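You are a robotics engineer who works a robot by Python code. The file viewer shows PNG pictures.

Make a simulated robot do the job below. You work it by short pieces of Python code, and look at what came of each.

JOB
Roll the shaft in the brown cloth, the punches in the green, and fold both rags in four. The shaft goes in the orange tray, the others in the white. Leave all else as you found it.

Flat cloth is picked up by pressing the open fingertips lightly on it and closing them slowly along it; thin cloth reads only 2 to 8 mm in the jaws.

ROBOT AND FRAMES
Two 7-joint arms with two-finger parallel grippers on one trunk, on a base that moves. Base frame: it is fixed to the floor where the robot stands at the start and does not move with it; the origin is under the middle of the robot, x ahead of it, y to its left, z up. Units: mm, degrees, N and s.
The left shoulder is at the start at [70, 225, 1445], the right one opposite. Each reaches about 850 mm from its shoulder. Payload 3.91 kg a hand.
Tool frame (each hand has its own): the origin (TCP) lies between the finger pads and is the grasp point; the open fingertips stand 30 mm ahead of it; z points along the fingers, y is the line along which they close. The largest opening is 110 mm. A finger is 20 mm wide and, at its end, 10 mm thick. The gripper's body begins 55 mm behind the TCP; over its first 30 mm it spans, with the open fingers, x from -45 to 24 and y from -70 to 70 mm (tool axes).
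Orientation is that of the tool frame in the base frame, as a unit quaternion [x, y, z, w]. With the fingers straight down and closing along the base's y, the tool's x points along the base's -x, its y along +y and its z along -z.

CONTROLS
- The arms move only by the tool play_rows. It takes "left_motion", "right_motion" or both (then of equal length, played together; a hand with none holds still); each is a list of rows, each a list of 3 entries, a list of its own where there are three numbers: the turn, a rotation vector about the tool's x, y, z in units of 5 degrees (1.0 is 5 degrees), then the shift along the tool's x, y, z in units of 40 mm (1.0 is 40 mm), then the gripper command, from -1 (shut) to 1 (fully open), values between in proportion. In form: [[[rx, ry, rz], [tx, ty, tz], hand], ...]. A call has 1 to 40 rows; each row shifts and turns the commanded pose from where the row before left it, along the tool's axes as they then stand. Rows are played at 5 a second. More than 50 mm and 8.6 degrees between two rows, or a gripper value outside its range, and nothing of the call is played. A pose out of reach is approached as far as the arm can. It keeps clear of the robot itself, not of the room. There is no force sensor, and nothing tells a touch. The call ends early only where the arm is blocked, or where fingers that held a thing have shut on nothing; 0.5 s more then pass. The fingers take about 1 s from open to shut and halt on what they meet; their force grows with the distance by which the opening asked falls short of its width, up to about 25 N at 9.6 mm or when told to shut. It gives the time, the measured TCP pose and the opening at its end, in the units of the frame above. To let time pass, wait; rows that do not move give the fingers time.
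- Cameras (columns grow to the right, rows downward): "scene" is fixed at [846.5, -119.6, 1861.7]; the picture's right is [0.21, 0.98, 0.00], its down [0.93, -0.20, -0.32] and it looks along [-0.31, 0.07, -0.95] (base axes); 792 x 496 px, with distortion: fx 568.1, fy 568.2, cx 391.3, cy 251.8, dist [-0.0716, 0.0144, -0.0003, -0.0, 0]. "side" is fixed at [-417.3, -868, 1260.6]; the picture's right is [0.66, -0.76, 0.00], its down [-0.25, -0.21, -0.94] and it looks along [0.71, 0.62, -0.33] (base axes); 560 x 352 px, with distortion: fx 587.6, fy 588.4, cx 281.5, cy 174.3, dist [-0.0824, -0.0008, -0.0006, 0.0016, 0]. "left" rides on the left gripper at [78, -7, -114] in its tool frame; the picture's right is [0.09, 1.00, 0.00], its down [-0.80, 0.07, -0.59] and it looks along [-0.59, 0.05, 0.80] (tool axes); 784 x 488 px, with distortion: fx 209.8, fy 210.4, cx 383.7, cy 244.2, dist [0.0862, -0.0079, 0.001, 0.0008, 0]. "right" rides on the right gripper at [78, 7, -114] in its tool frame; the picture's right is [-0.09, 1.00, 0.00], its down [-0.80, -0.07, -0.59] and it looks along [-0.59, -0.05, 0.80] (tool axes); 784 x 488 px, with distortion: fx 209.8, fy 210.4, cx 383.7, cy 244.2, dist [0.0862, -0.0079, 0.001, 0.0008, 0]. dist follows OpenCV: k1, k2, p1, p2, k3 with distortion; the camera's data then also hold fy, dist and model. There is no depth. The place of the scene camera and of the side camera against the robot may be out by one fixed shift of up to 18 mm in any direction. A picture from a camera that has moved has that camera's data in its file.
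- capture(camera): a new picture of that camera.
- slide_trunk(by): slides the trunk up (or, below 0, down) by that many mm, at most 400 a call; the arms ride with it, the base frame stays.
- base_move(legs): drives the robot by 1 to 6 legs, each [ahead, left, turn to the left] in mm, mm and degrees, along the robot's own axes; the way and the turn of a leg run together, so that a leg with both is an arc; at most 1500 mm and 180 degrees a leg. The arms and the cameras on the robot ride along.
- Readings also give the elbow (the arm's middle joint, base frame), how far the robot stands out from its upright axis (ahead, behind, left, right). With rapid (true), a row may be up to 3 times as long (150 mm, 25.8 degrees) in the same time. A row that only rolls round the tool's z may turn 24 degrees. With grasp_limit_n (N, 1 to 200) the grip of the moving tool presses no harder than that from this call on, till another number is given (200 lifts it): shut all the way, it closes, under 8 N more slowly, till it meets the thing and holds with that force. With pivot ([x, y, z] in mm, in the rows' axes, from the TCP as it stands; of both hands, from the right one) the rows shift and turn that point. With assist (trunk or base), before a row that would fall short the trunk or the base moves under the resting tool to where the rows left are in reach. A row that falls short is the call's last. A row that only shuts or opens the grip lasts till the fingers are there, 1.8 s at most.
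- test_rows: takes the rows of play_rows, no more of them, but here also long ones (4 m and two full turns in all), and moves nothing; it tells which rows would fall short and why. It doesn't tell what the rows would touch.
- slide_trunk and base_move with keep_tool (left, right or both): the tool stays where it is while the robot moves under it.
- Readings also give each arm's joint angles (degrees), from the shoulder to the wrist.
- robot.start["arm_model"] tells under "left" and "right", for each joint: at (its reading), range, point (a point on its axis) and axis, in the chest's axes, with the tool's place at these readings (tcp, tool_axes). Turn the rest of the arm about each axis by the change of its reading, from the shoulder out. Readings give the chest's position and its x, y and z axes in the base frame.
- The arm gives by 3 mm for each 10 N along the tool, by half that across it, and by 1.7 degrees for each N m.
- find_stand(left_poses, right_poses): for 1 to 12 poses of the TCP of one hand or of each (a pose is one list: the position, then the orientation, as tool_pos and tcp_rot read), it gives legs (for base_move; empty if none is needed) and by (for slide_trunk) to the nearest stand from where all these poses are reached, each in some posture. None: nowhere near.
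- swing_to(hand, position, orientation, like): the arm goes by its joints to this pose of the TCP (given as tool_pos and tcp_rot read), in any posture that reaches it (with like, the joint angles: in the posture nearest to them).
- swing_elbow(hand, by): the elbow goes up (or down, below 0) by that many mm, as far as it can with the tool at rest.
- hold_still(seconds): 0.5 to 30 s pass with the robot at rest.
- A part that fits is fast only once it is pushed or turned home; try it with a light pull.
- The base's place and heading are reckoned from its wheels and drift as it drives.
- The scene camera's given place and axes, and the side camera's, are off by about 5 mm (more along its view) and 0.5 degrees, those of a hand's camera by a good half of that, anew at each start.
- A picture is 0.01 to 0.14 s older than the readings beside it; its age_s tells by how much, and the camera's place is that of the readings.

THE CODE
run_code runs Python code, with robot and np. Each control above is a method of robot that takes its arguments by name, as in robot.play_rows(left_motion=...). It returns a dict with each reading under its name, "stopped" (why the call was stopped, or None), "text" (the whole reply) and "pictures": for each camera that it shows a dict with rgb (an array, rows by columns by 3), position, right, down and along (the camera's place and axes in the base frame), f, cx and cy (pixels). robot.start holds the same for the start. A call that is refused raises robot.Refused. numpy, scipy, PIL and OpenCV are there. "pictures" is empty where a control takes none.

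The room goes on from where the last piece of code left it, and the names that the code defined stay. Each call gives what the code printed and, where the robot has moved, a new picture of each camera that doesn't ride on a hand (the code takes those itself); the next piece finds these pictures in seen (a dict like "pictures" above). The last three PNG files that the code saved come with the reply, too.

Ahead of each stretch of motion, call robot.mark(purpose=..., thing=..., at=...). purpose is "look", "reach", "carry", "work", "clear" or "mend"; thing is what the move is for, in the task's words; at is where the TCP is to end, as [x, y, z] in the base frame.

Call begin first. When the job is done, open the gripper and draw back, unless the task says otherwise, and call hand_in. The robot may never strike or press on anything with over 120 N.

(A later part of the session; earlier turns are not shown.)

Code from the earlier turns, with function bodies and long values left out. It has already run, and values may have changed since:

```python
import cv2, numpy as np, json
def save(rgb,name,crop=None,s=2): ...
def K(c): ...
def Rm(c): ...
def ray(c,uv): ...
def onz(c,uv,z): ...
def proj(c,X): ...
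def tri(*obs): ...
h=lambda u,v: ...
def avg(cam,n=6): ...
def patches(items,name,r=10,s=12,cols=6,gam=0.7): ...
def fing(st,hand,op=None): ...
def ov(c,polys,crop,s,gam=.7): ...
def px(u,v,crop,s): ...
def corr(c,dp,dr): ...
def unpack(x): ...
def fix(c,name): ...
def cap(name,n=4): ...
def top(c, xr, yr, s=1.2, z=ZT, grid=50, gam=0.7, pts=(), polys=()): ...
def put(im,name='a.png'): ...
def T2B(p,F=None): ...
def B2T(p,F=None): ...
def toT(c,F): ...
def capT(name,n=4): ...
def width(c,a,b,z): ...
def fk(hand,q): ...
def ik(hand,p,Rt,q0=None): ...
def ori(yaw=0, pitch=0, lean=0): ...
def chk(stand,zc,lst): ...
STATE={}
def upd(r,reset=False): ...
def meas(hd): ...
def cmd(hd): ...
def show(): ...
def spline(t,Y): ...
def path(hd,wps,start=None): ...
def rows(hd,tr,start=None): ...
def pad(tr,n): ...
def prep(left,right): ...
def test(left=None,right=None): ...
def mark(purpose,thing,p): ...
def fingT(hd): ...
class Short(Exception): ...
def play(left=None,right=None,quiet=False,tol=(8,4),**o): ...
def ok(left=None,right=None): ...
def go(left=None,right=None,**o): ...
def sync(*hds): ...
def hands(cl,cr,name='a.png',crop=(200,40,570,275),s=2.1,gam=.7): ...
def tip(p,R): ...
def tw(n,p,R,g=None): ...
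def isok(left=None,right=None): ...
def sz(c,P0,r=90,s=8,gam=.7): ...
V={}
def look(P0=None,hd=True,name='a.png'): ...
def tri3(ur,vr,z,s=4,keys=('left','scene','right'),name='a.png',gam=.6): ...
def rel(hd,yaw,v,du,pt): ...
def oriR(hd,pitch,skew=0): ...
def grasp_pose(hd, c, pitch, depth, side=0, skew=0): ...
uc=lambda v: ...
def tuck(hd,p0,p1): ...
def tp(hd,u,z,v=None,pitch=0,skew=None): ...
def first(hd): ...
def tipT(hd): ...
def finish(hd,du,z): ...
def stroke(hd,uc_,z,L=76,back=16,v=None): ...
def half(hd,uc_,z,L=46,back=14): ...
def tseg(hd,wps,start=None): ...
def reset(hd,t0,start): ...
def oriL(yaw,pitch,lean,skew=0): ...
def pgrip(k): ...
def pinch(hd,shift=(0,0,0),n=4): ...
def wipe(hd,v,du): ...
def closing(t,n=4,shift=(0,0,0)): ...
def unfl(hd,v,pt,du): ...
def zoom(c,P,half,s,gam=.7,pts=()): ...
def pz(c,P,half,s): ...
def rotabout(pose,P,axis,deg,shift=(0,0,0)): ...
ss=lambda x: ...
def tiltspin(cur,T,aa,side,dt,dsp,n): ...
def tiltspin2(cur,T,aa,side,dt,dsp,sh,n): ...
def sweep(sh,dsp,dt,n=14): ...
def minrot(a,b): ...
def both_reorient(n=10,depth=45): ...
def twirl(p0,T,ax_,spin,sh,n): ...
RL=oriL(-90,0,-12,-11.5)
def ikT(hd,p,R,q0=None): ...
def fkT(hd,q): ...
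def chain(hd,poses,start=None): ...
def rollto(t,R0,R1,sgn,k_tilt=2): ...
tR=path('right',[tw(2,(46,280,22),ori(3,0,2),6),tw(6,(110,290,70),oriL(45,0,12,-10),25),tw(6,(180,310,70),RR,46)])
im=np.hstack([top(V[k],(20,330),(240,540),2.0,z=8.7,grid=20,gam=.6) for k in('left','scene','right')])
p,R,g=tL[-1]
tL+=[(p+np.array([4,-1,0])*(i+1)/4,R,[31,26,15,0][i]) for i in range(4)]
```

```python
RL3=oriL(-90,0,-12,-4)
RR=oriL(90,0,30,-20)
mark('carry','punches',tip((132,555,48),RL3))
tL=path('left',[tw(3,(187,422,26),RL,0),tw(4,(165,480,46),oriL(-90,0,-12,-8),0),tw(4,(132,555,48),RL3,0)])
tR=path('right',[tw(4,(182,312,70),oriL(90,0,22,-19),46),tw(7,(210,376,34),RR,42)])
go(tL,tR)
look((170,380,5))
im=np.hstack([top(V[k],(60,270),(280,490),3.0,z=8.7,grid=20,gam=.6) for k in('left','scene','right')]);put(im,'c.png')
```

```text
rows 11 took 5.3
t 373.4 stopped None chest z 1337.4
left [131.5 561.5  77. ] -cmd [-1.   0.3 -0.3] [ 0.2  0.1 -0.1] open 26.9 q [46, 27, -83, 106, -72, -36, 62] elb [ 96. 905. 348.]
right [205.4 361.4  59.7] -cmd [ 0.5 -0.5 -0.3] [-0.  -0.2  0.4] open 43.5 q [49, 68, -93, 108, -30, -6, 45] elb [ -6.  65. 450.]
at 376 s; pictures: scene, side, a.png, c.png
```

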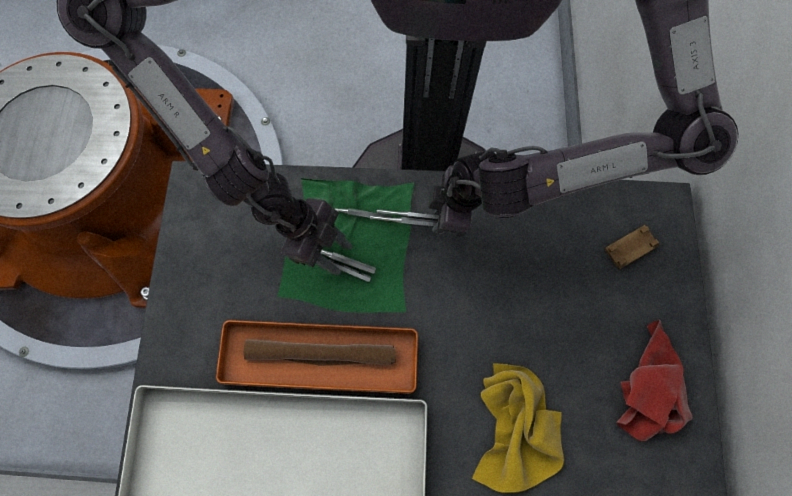

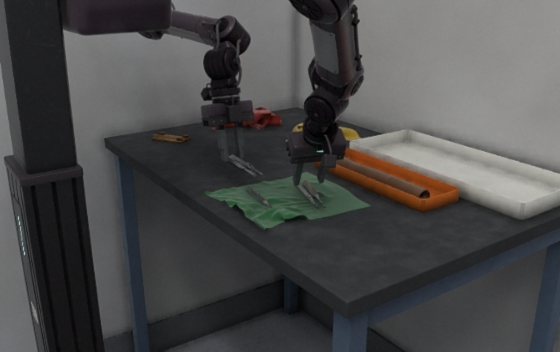

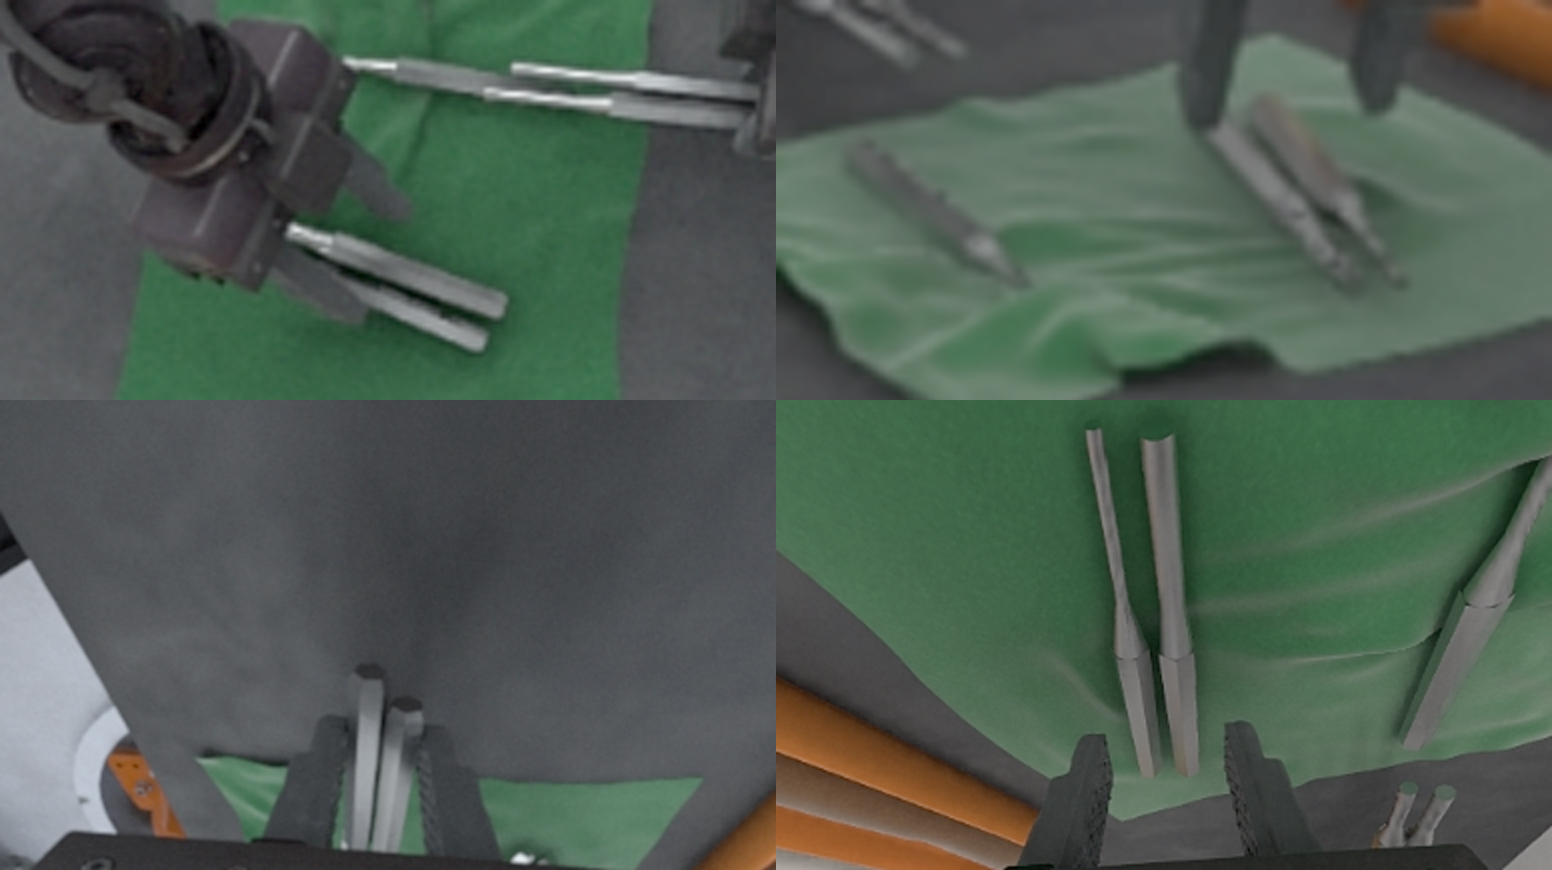

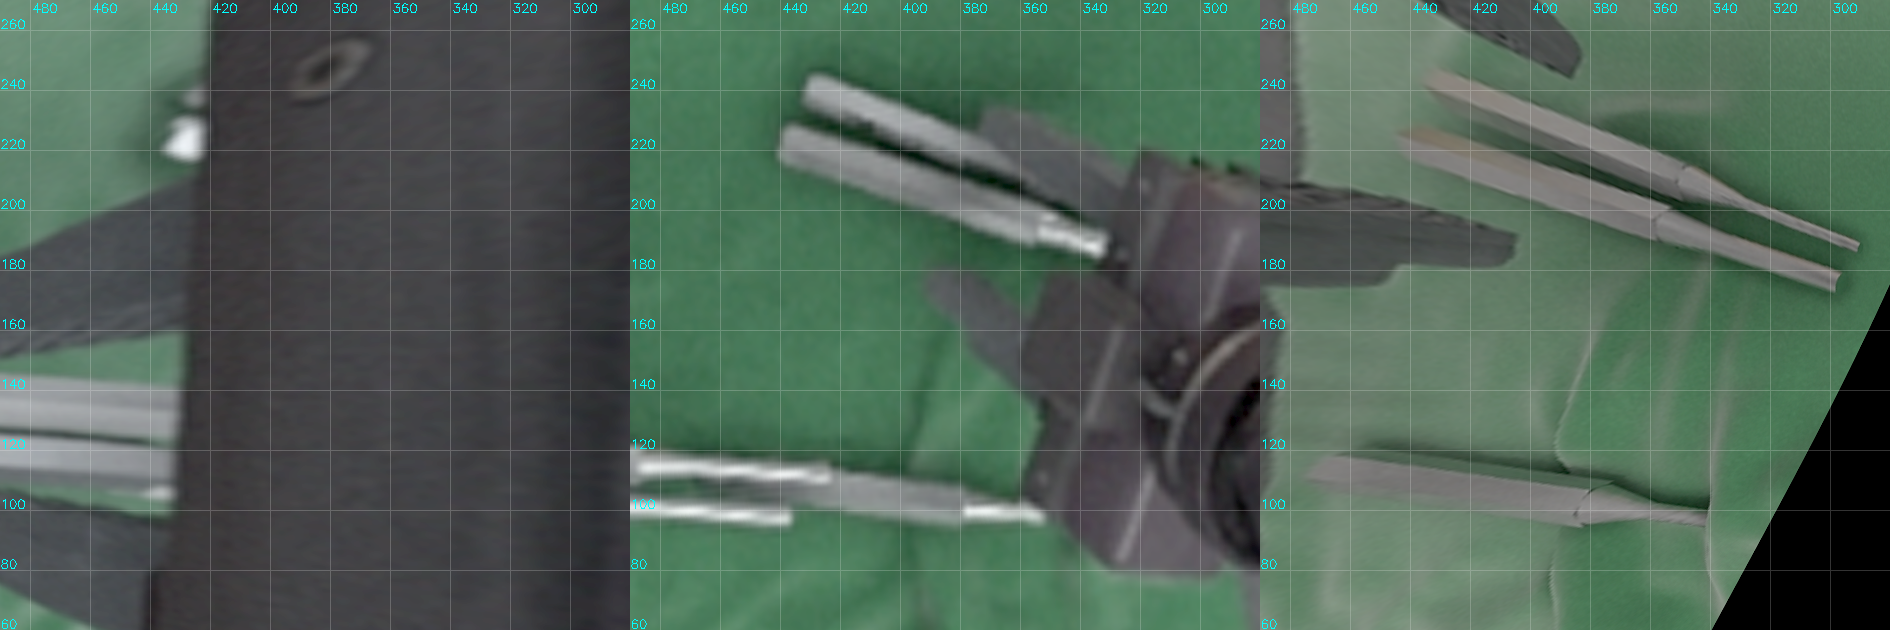

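```python
RR=oriL(90,0,30,-19.5)
mark('reach','punches',tip((215.5,385,9.2),RR))
tR=path('right',[tw(2,(212.5,383,21),RR,37),tw(3,(213.5,385.3,9.2),RR,36)])
p,R,g=tR[-1]
tR+=[(p+np.array([2.4,-0.8,0])*(i+1)/4,R,[31,26,15,0][i]) for i in range(4)]
go(right=tR)
if 25<STATE['right_opening']<29:
    RR2=oriL(90,0,30,-5)
    mark('carry','punches',tip((142.5,412,9.6),RR2))
    tR=path('right',[tw(2,(215,386,24),RR,0),tw(4,(165,405,30),oriL(90,0,30,-9),0),tw(2,(143,411.5,20),RR2,0),tw(3,(142.5,412,9.8),RR2,0)])
    go(right=tR)
look((140,390,5))
im=np.hstack([top(V[k],(60,270),(280,490),3.0,z=8.7,grid=20,gam=.6) for k in('left','scene','right')]);put(im,'c.png')
```

```text
rows 9 took 14.9
t 388.3 stopped None chest z 1337.3
left [131.6 561.4  77. ] -cmd [-0.8  0.2 -0.3] [ 0.2  0.1 -0.1] open 26.7 q [46, 27, -83, 106, -72, -36, 62] elb [ 96. 905. 348.]
right [210.8 370.4  35. ] -cmd [-0.1  0.1 -0.2] [0.2 0.1 0.3] open 26.9 q [47, 63, -93, 102, -28, -5, 43] elb [  6.  77. 433.]
rows 11 took 2.6
t 390.9 stopped None chest z 1337.3
left [131.6 561.5  77. ] -cmd [-0.9  0.3 -0.3] [ 0.2  0.1 -0.1] open 26.9 q [46, 27, -83, 106, -72, -36, 62] elb [ 96. 905. 348.]
right [141.6 396.7  35.4] -cmd [ 0.4 -0.4 -0.4] [ 0.1  0.  -0.1] open 26.9 q [45, 65, -96, 109, -30, -7, 32] elb [ -3.  73. 433.]
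at 393 s; pictures: scene, side, a.png, c.png
```

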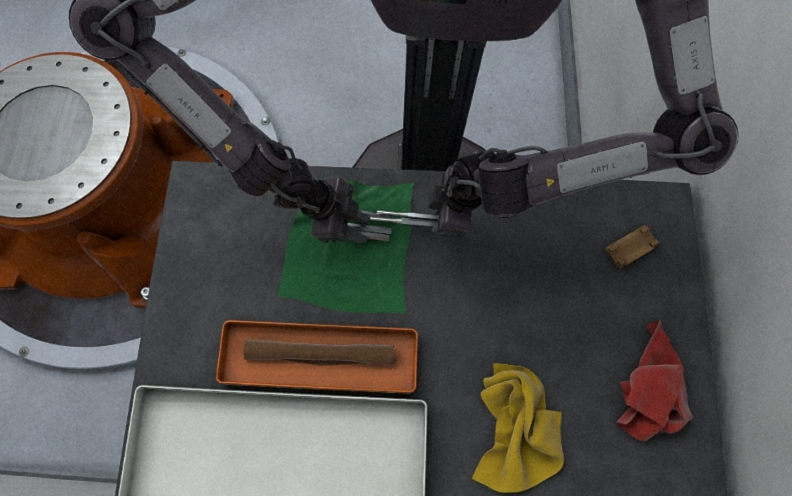

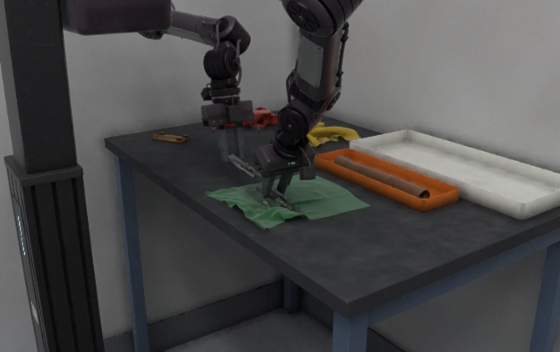

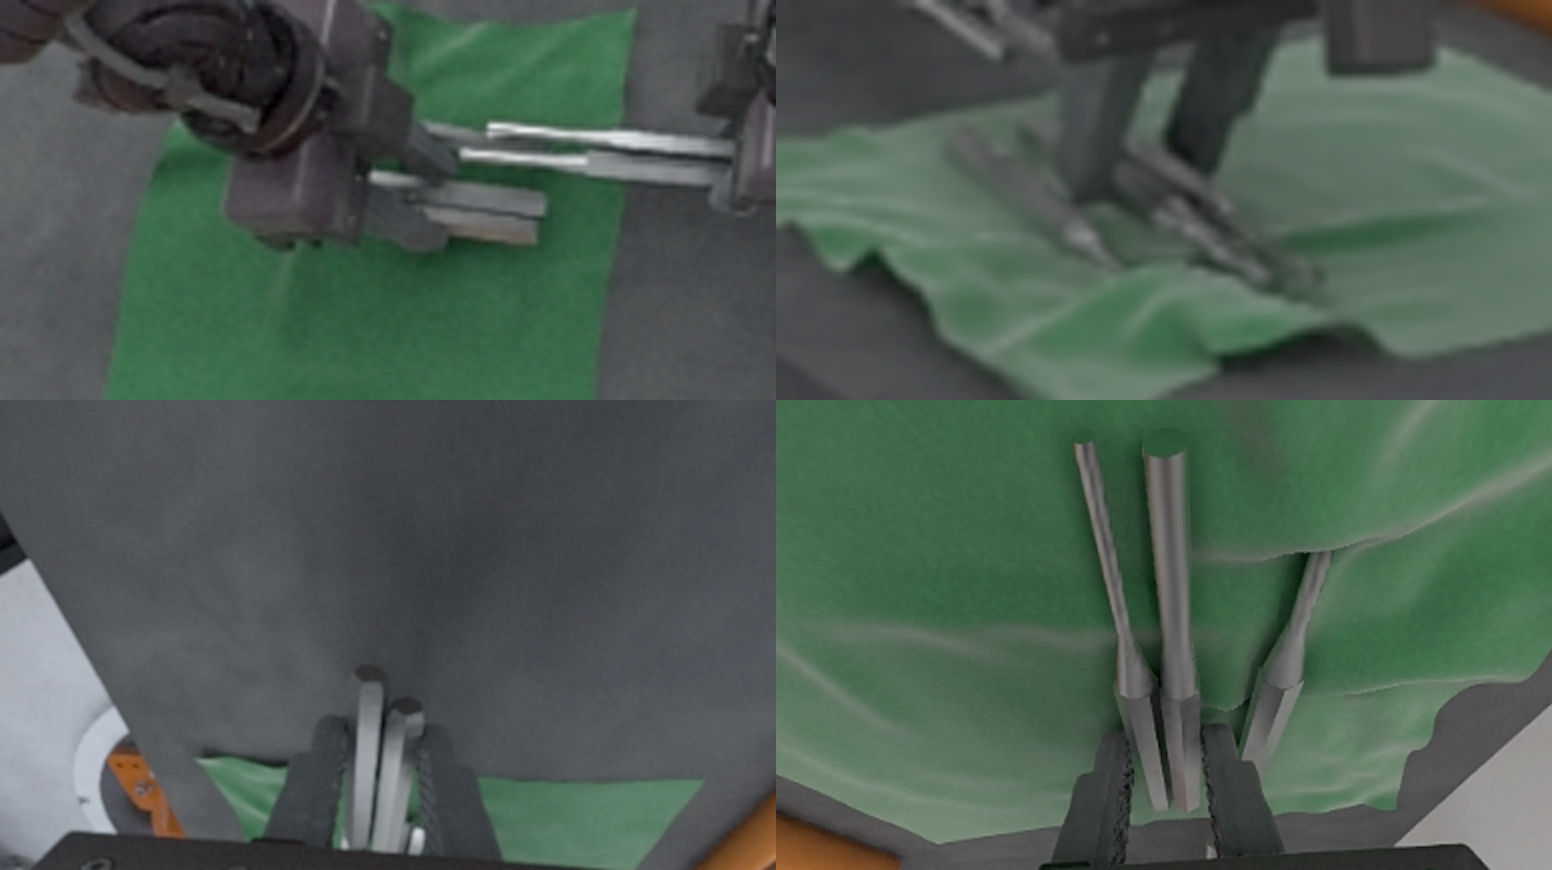

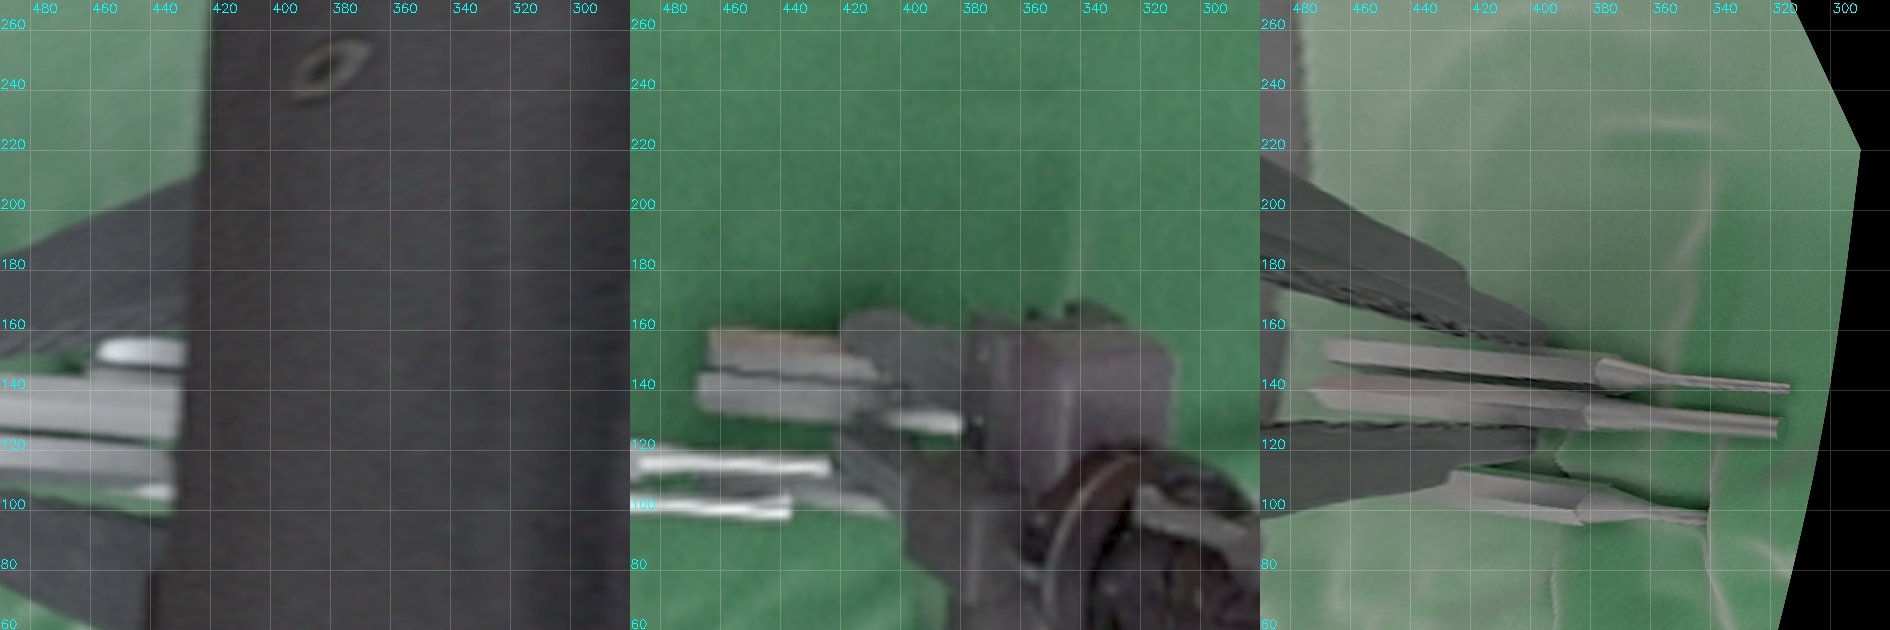

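```python
RR3=oriL(90,0,30,-4)
mark('work','punches',tip((119,396.5,9.4),RR3))
tR=path('right',[tw(3,(142.8,411,10.5),RR2,32),tw(2,(141,405,25),RR2,33),tw(3,(126.5,396.5,26),RR3,66),tw(3,(125.5,396.5,9.4),RR3,66)])
p,R,g=tR[-1]
tR+=[(p+np.array([-6.5,0,0])*(i+1)/5,R,[60,54,48,43,38][i]) for i in range(5)]
go(right=tR)
look((140,390,5))
im=np.hstack([top(V[k],(60,200),(280,490),3.0,z=8.7,grid=20,gam=.6) for k in('left','scene','right')]);put(im,'c.png')
```

```text
rows 16 took 16.7
t 407.6 stopped None chest z 1337.9
left [131.5 561.5  77. ] -cmd [-1.   0.3 -0.3] [ 0.2  0.1 -0.1] open 26.9 q [46, 27, -83, 106, -72, -36, 62] elb [ 96. 905. 348.]
right [118.1 380.2  35.6] -cmd [ 0.2 -1.3  0.2] [0.2 0.1 0.1] open 41.2 q [45, 69, -99, 112, -28, -6, 29] elb [-16.  64. 446.]
at 410 s; pictures: scene, side, a.png, c.png
```

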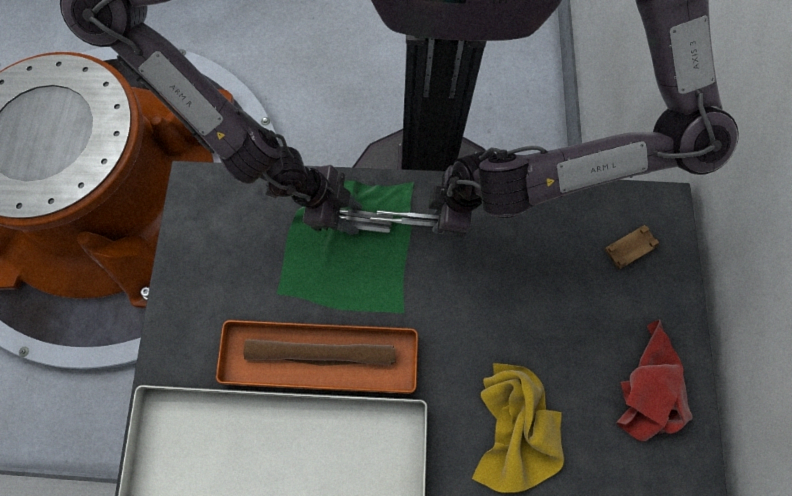

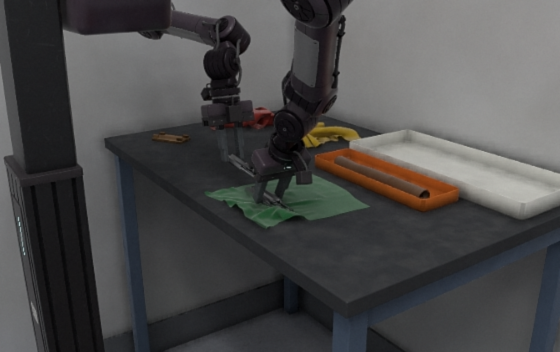

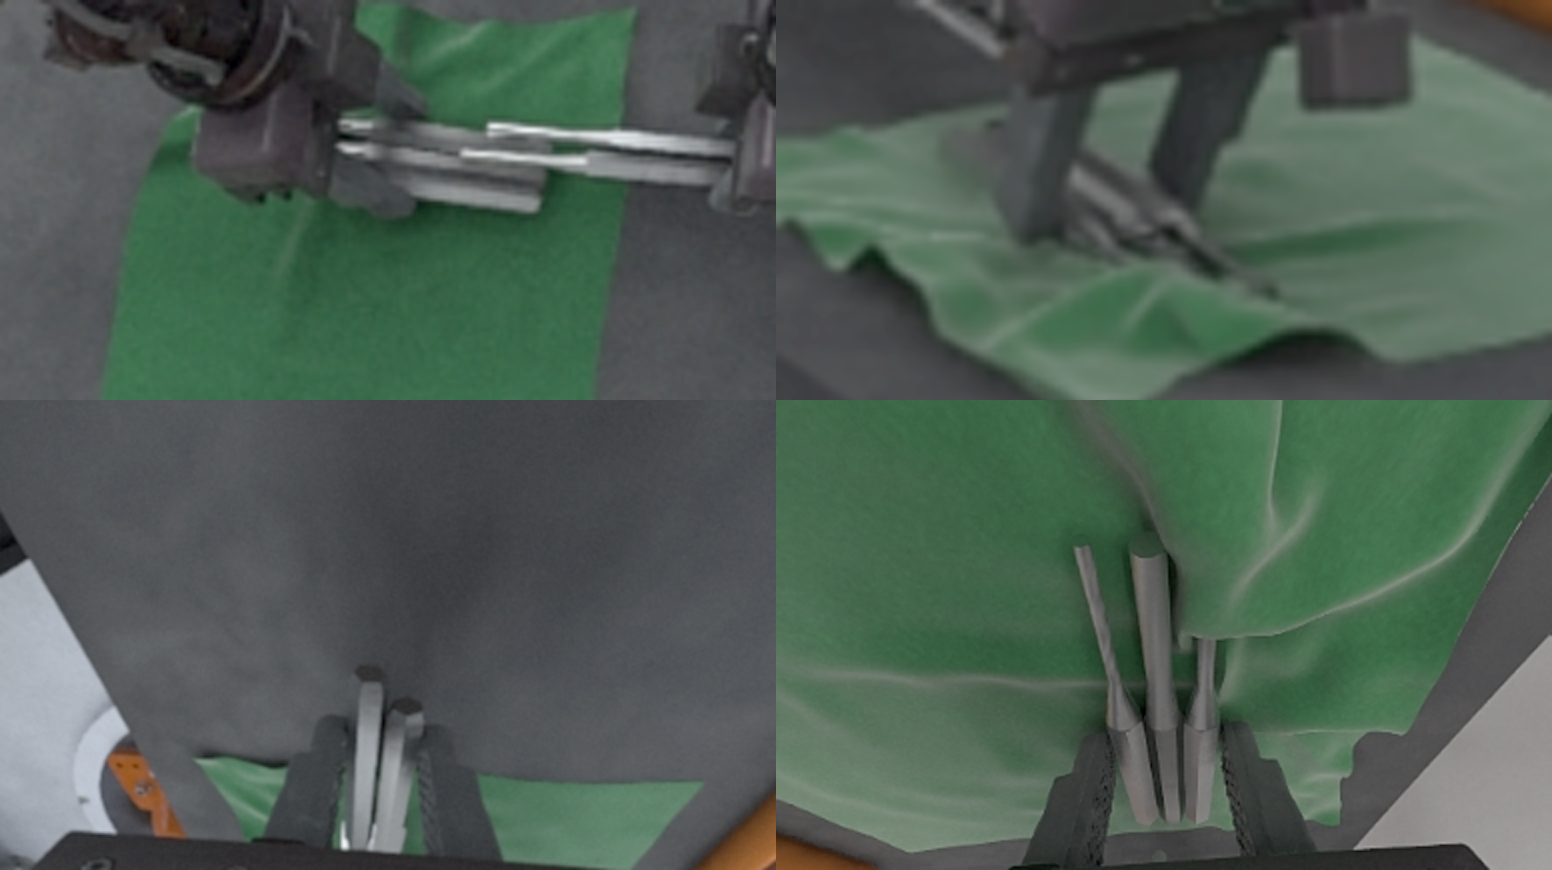

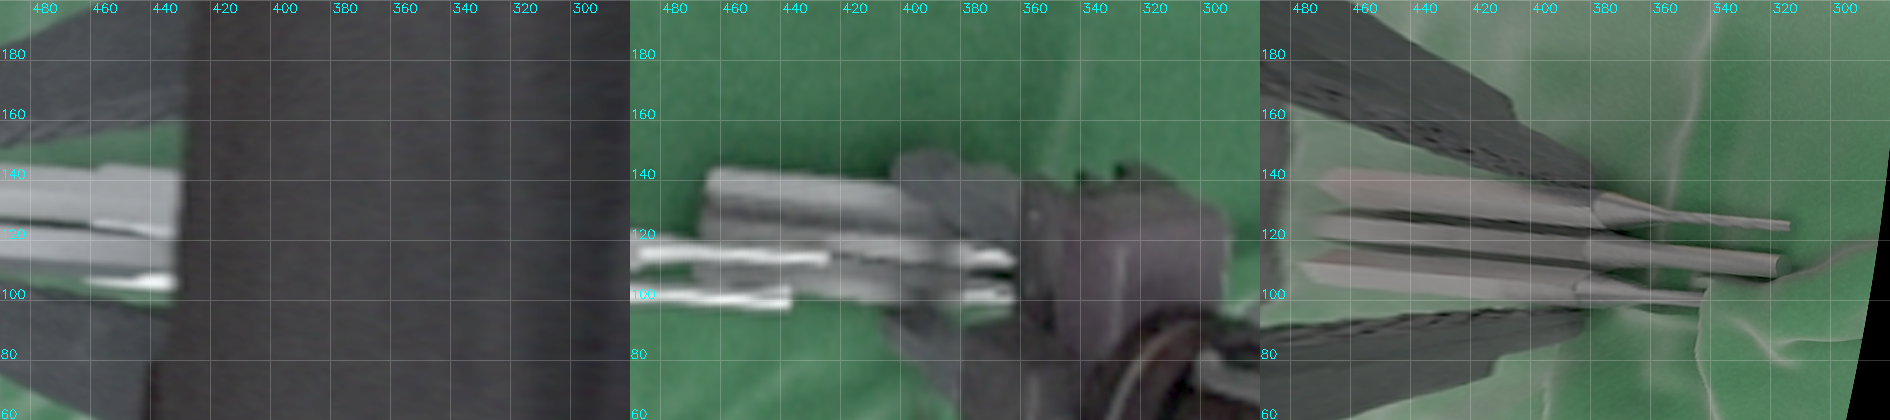

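```python
RL3=oriL(-90,0,-12,-4.3)
mark('carry','punches',tip((123.8,442.5,24),RL3))
tL=path('left',[tw(4,(127.5,495,34),RL3,0),tw(5,(123.8,442.5,24),RL3,0)])
go(left=tL)
look((120,400,15))
im=np.hstack([top(V[k],(70,170),(290,490),3.0,z=z,grid=20,gam=.6) for k,z in(('left',27),('scene',27),('right',27))]);put(im,'c.png')
```

```text
rows 9 took 4.9
t 412.5 stopped None chest z 1337.8
left [123.4 449.1  52.9] -cmd [-0.8  0.4 -0.4] [0.2 0.1 0.2] open 26.9 q [45, 6, -86, 86, -69, -40, 62] elb [109. 797. 326.]
right [118.2 380.3  35.5] -cmd [ 0.3 -1.3  0.1] [0.  0.  0.2] open 41.2 q [45, 68, -99, 112, -28, -6, 30] elb [-16.  64. 445.]
at 415 s; pictures: scene, side, a.png, c.png
```

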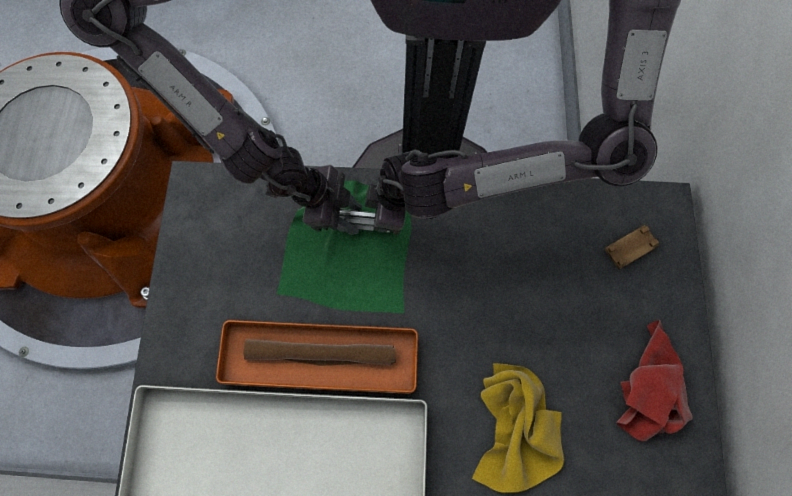

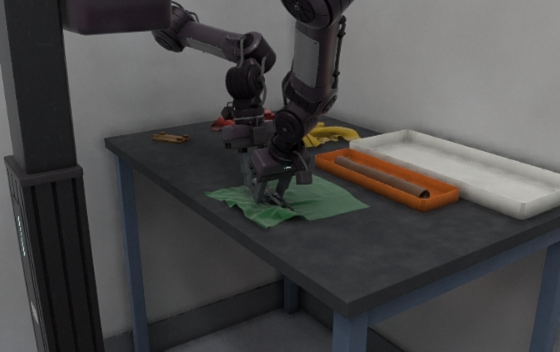

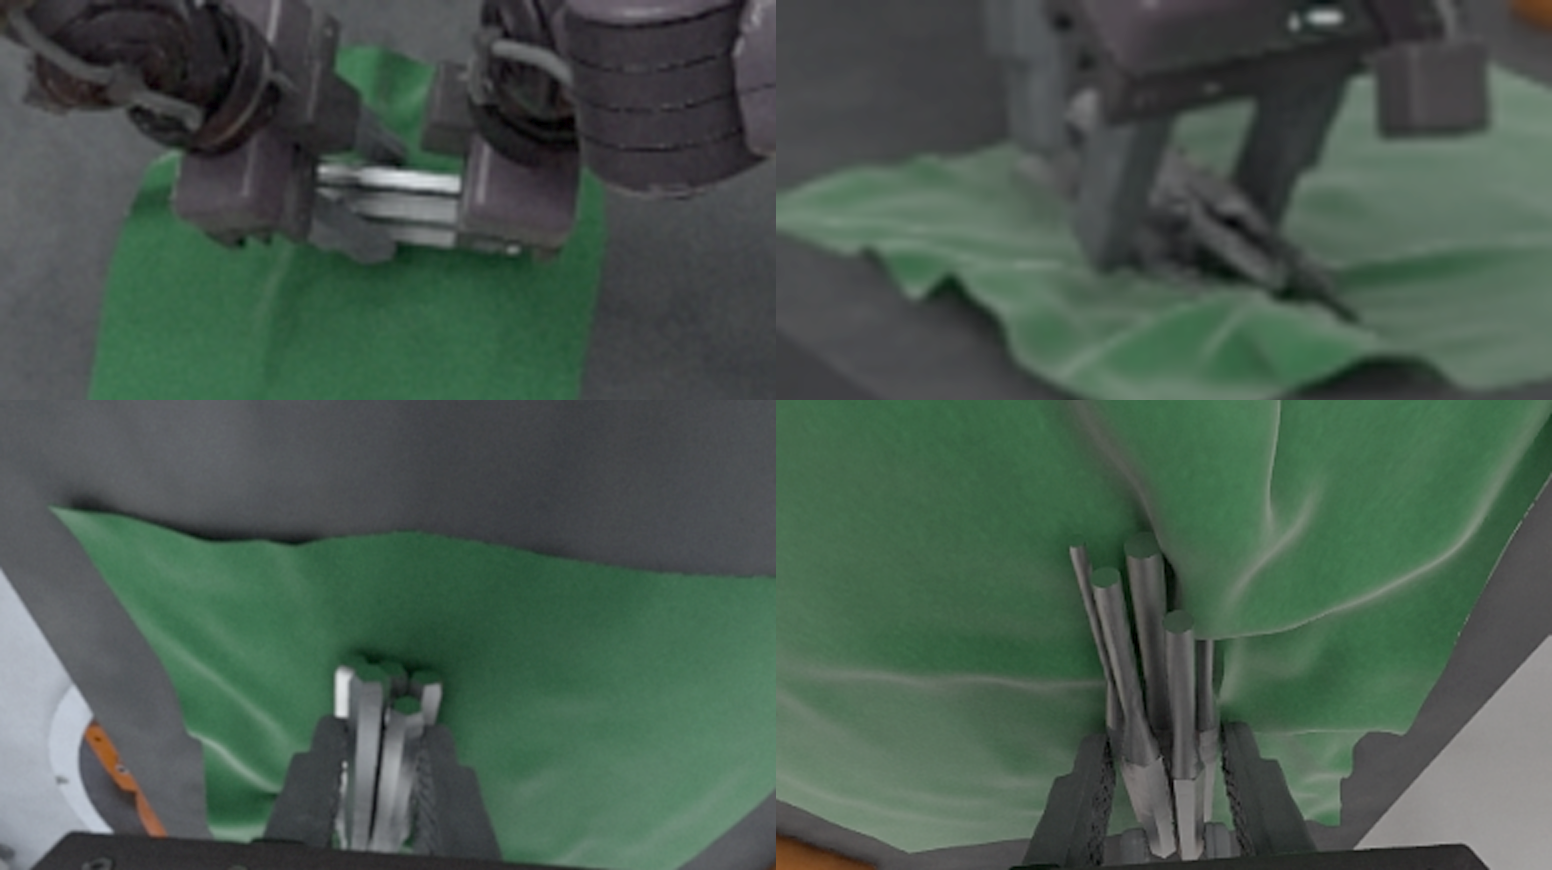

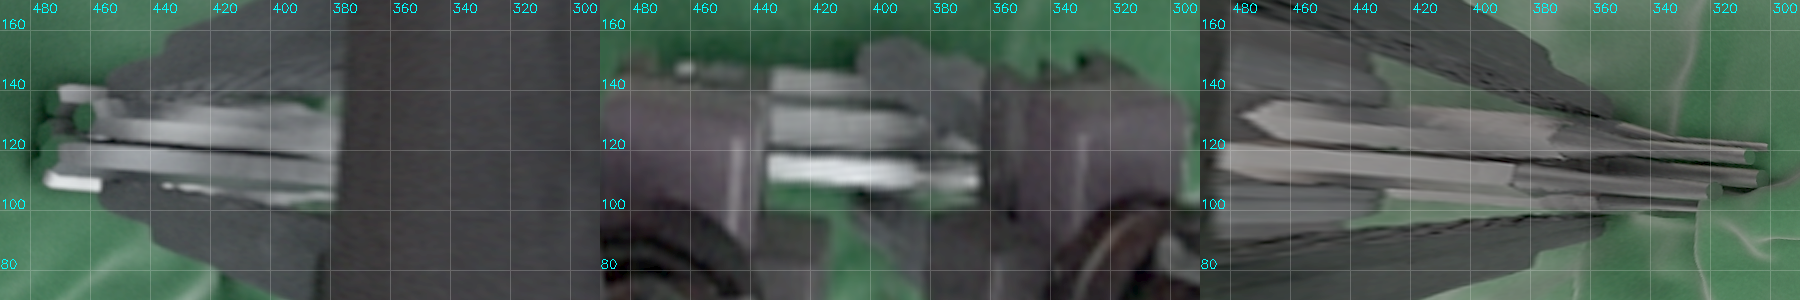

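```python
mark('carry','punches',tip((123.8,442.5,18.5),RL3))
tL=path('left',[tw(4,(123.8,442.5,18.5),RL3,0)])
tL+=path('left',[tw(3,(123.8,444,18.8),RL3,33)],start=tL[-1])
go(left=tL)
look((120,400,15))
im=np.hstack([top(V[k],(70,170),(290,490),3.0,z=z,grid=20,gam=.6) for k,z in(('left',20.5),('scene',20.5),('right',20.5))]);put(im,'c.png')
```

```text
rows 7 took 14.3
t 426.8 stopped None chest z 1337.9
left [122.7 451.   48.7] -cmd [-1.5  0.8  0.6] [-0.3  0.2  0.2] open 33.1 q [44, 7, -86, 86, -68, -40, 61] elb [107. 801. 324.]
right [118.2 380.3  35.4] -cmd [ 0.3 -1.3  0. ] [0.2 0.  0.2] open 41.2 q [45, 68, -99, 112, -28, -6, 30] elb [-16.  64. 445.]
at 427 s; pictures: scene, side, a.png, c.png
```

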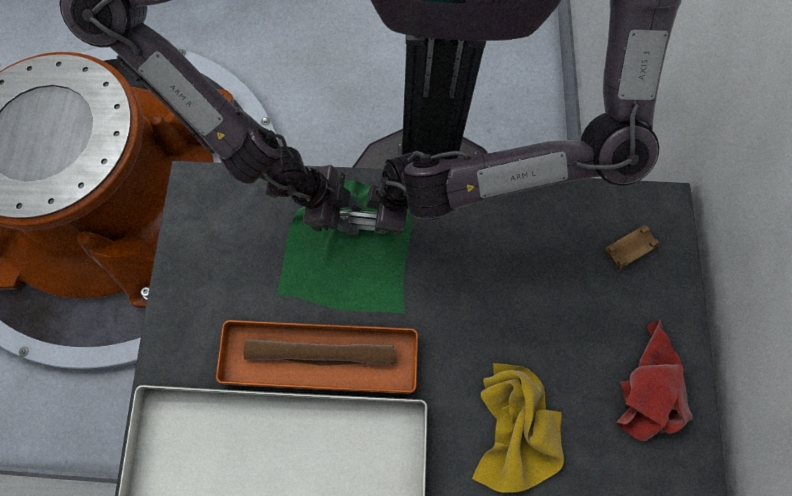

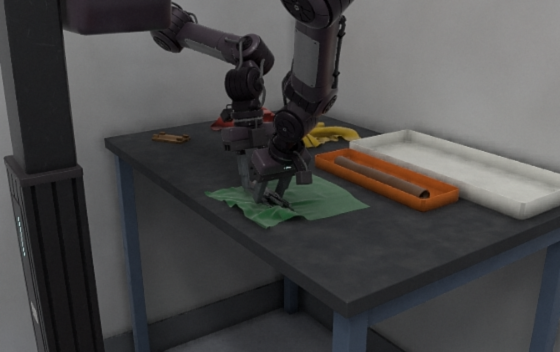

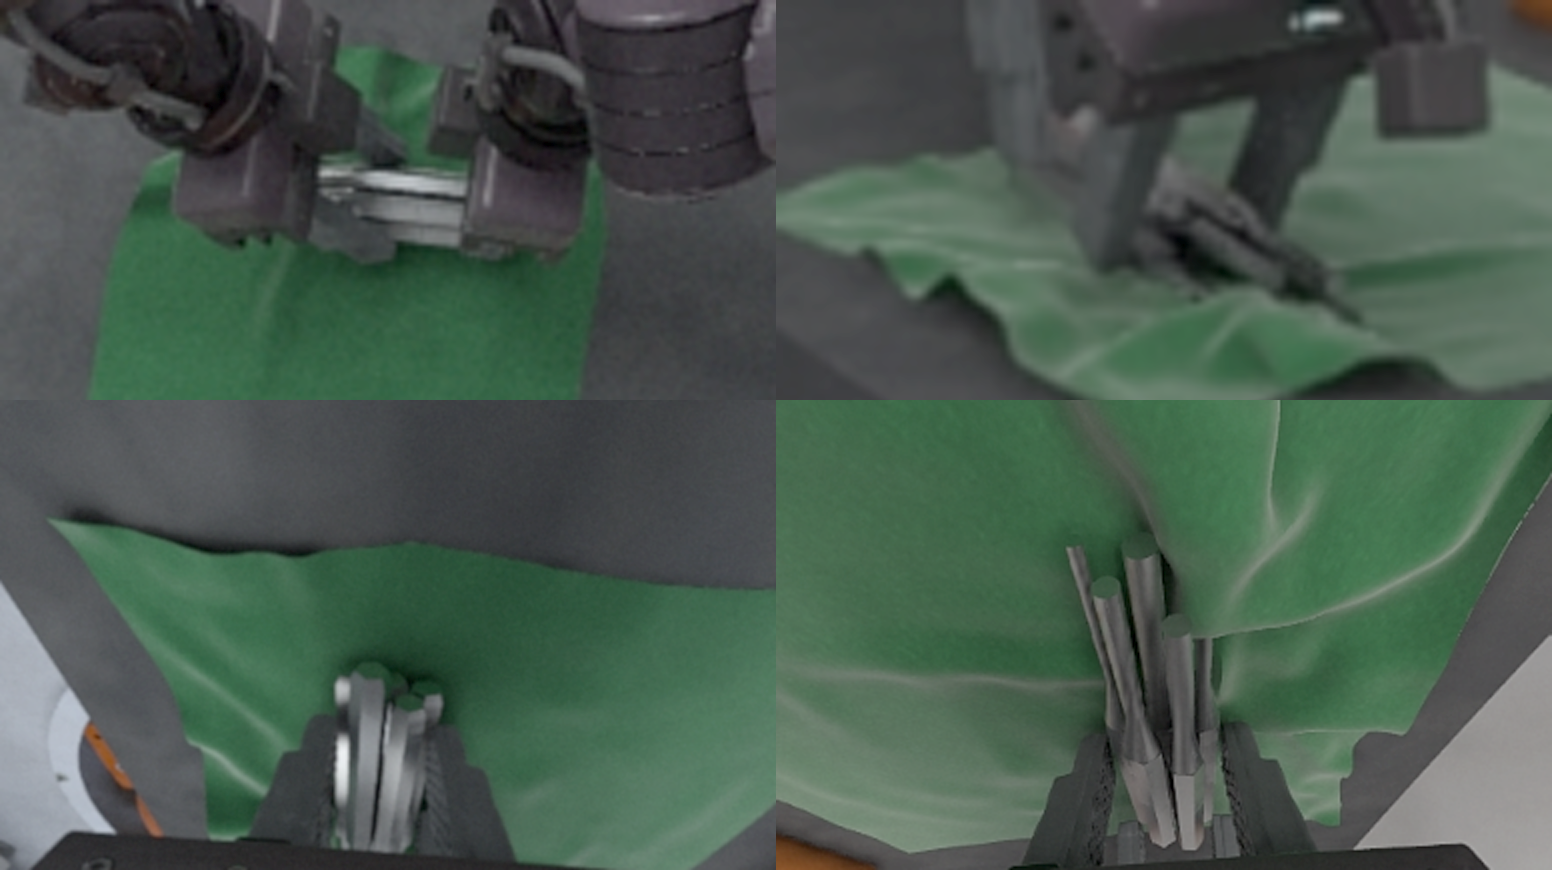

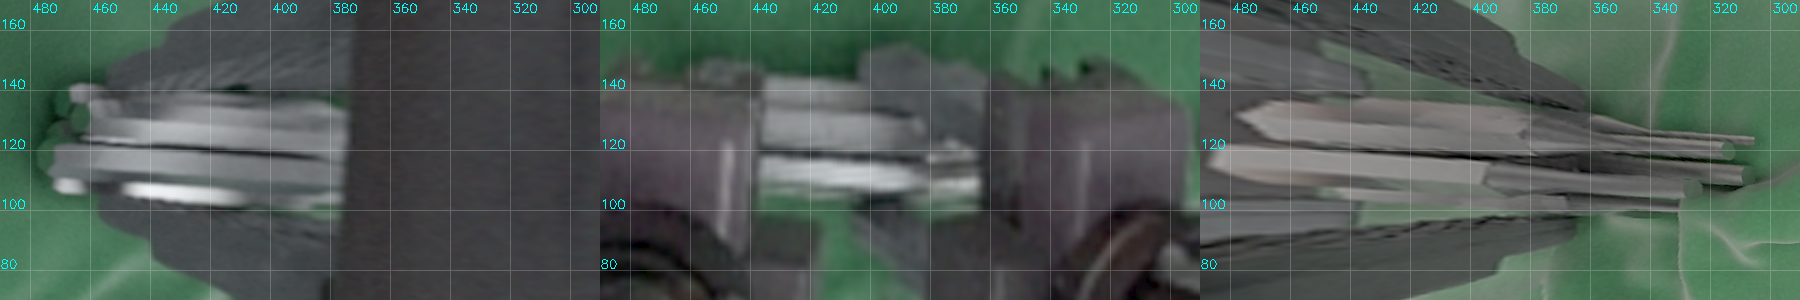

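```python
RLc=ori(-90,0,-6)
mark('clear','punches',tip((50,490,40),RLc))
tL=path('left',[tw(3,(123.5,448,42),RL3,34),tw(5,(52,490,42),RLc,24)])
p,R=cmd('right')
tR=[(p,R,38)]*4+[(p+np.array([0,-.4*i,.4*i]),R,g) for i,g in enumerate([41,44,47,47],1)]
go(tL,tR)
r=robot.hold_still(seconds=1.0);upd(r)
look((120,400,15))
im=np.hstack([top(V[k],(0,200),(250,520),2.2,z=z,grid=20,gam=.6) for k,z in(('left',3),('scene',10),('right',10))]);put(im,'c.png')
```

```text
rows 8 took 2.3
t 429.1 stopped None chest z 1337.4
left [ 51.2 493.3  72.4] -cmd [-0.8  0.2  0.6] [-0.1  0.1  0.2] open 23.2 q [53, 7, -100, 102, -76, -39, 92] elb [134. 802. 355.]
right [117.8 379.5  36.5] -cmd [-0.2 -0.4 -0.5] [ 0.3 -0.3  0.1] open 47.4 q [45, 69, -99, 112, -27, -6, 29] elb [-17.  63. 446.]
at 430 s; pictures: scene, side, a.png, c.png
```

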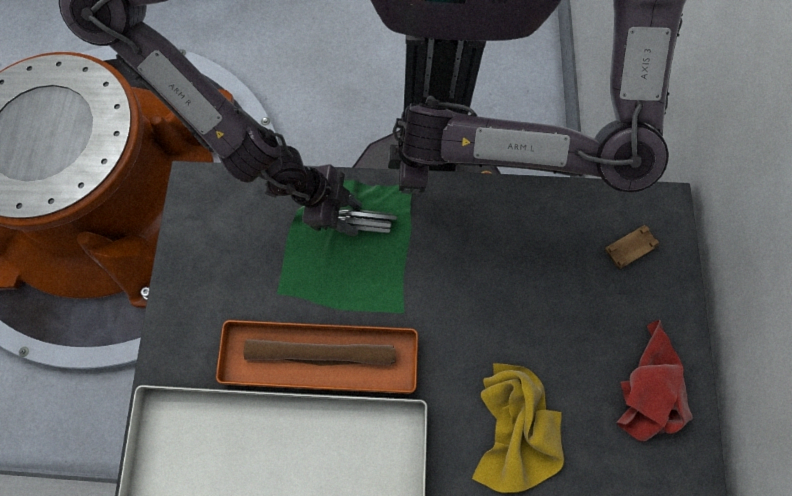

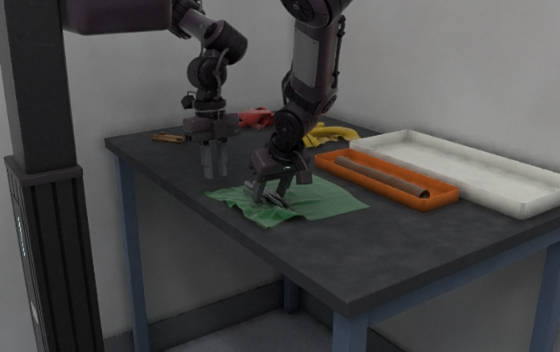

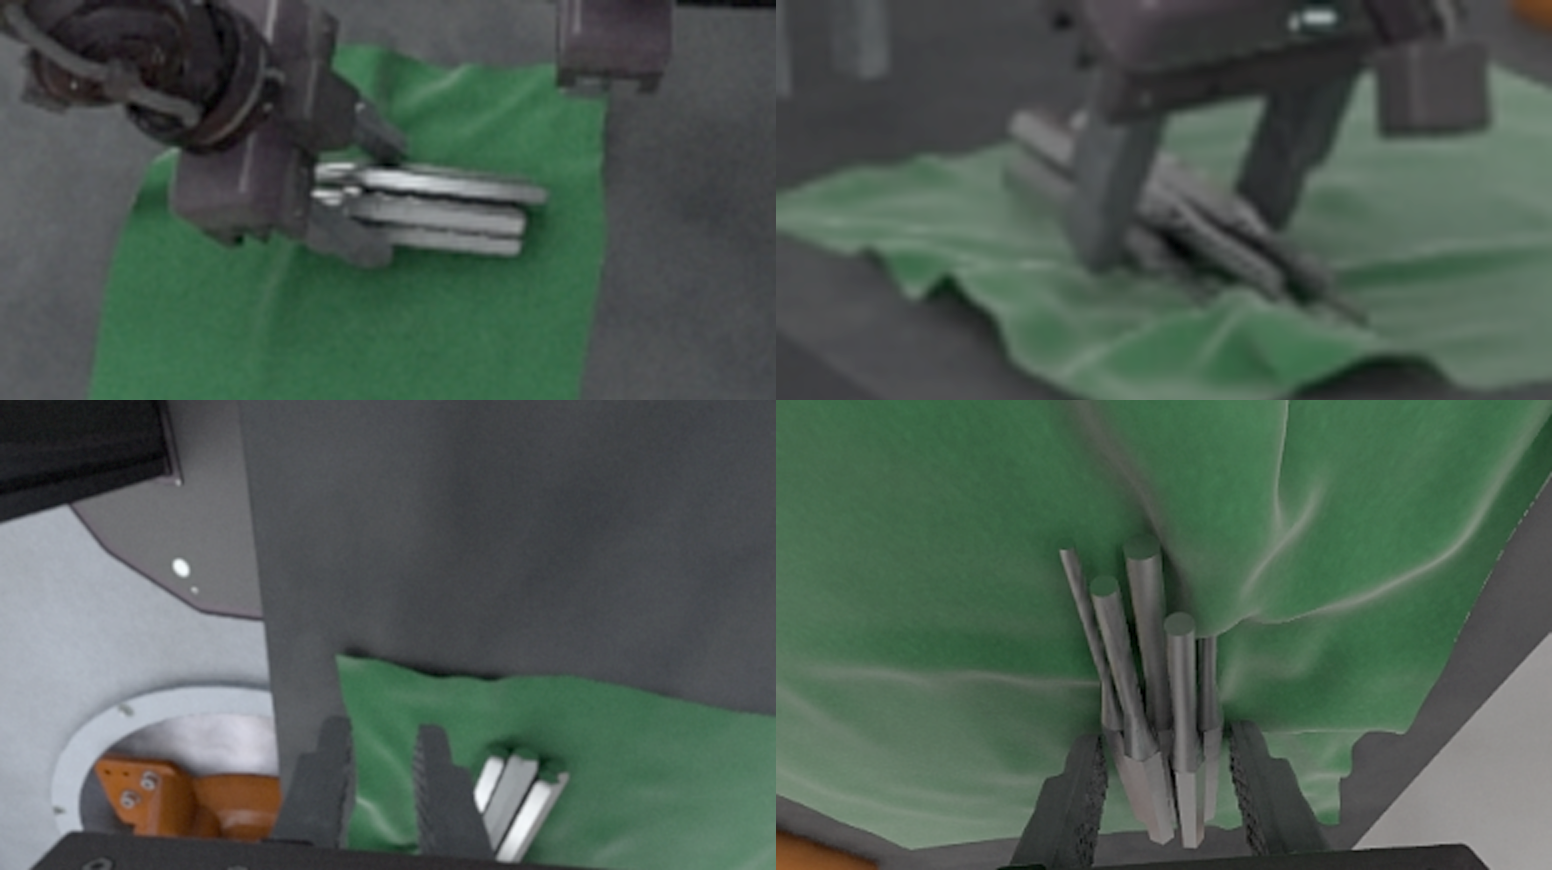

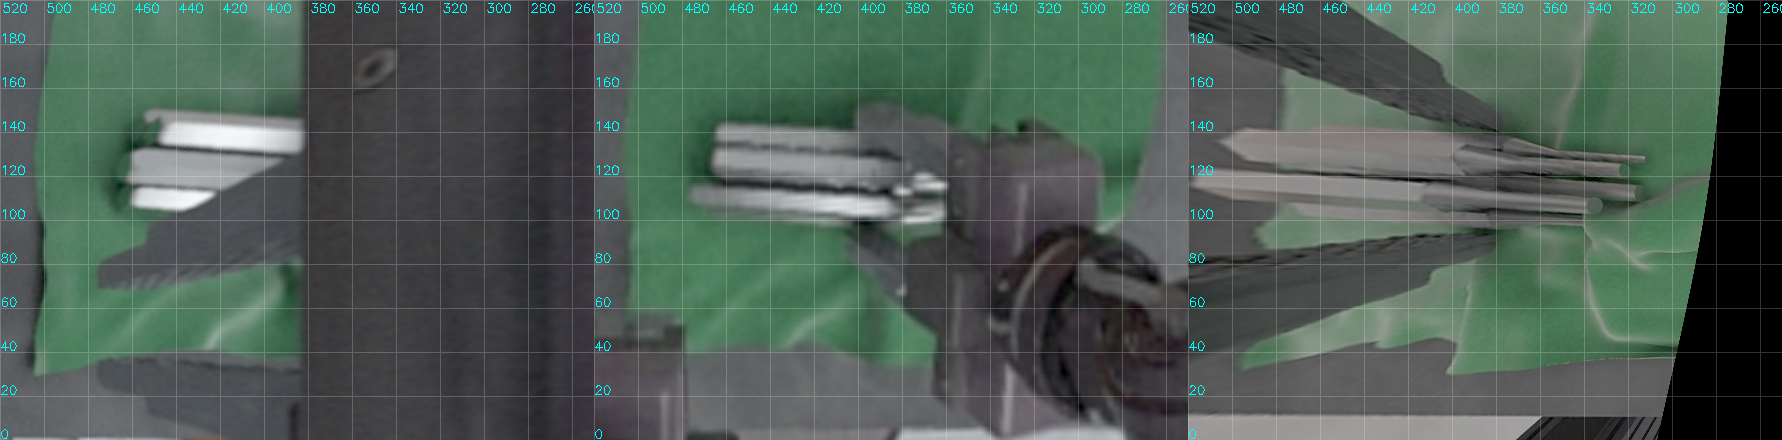

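```python
A=V['right'];AL=V['left']
r=robot.hold_still(seconds=3.0);upd(r)
B=capT('right');BL=capT('left')
P=(118,375,10)
put(np.vstack([np.hstack([zoom(c,P,(55,60),6,gam=.5) for c in(A,B)]),np.hstack([zoom(c,(122,450,10),(55,35),6,gam=.5) for c in(AL,BL)])]),'a.png')
```

```text
at 433 s; pictures: scene, side, a.png
```

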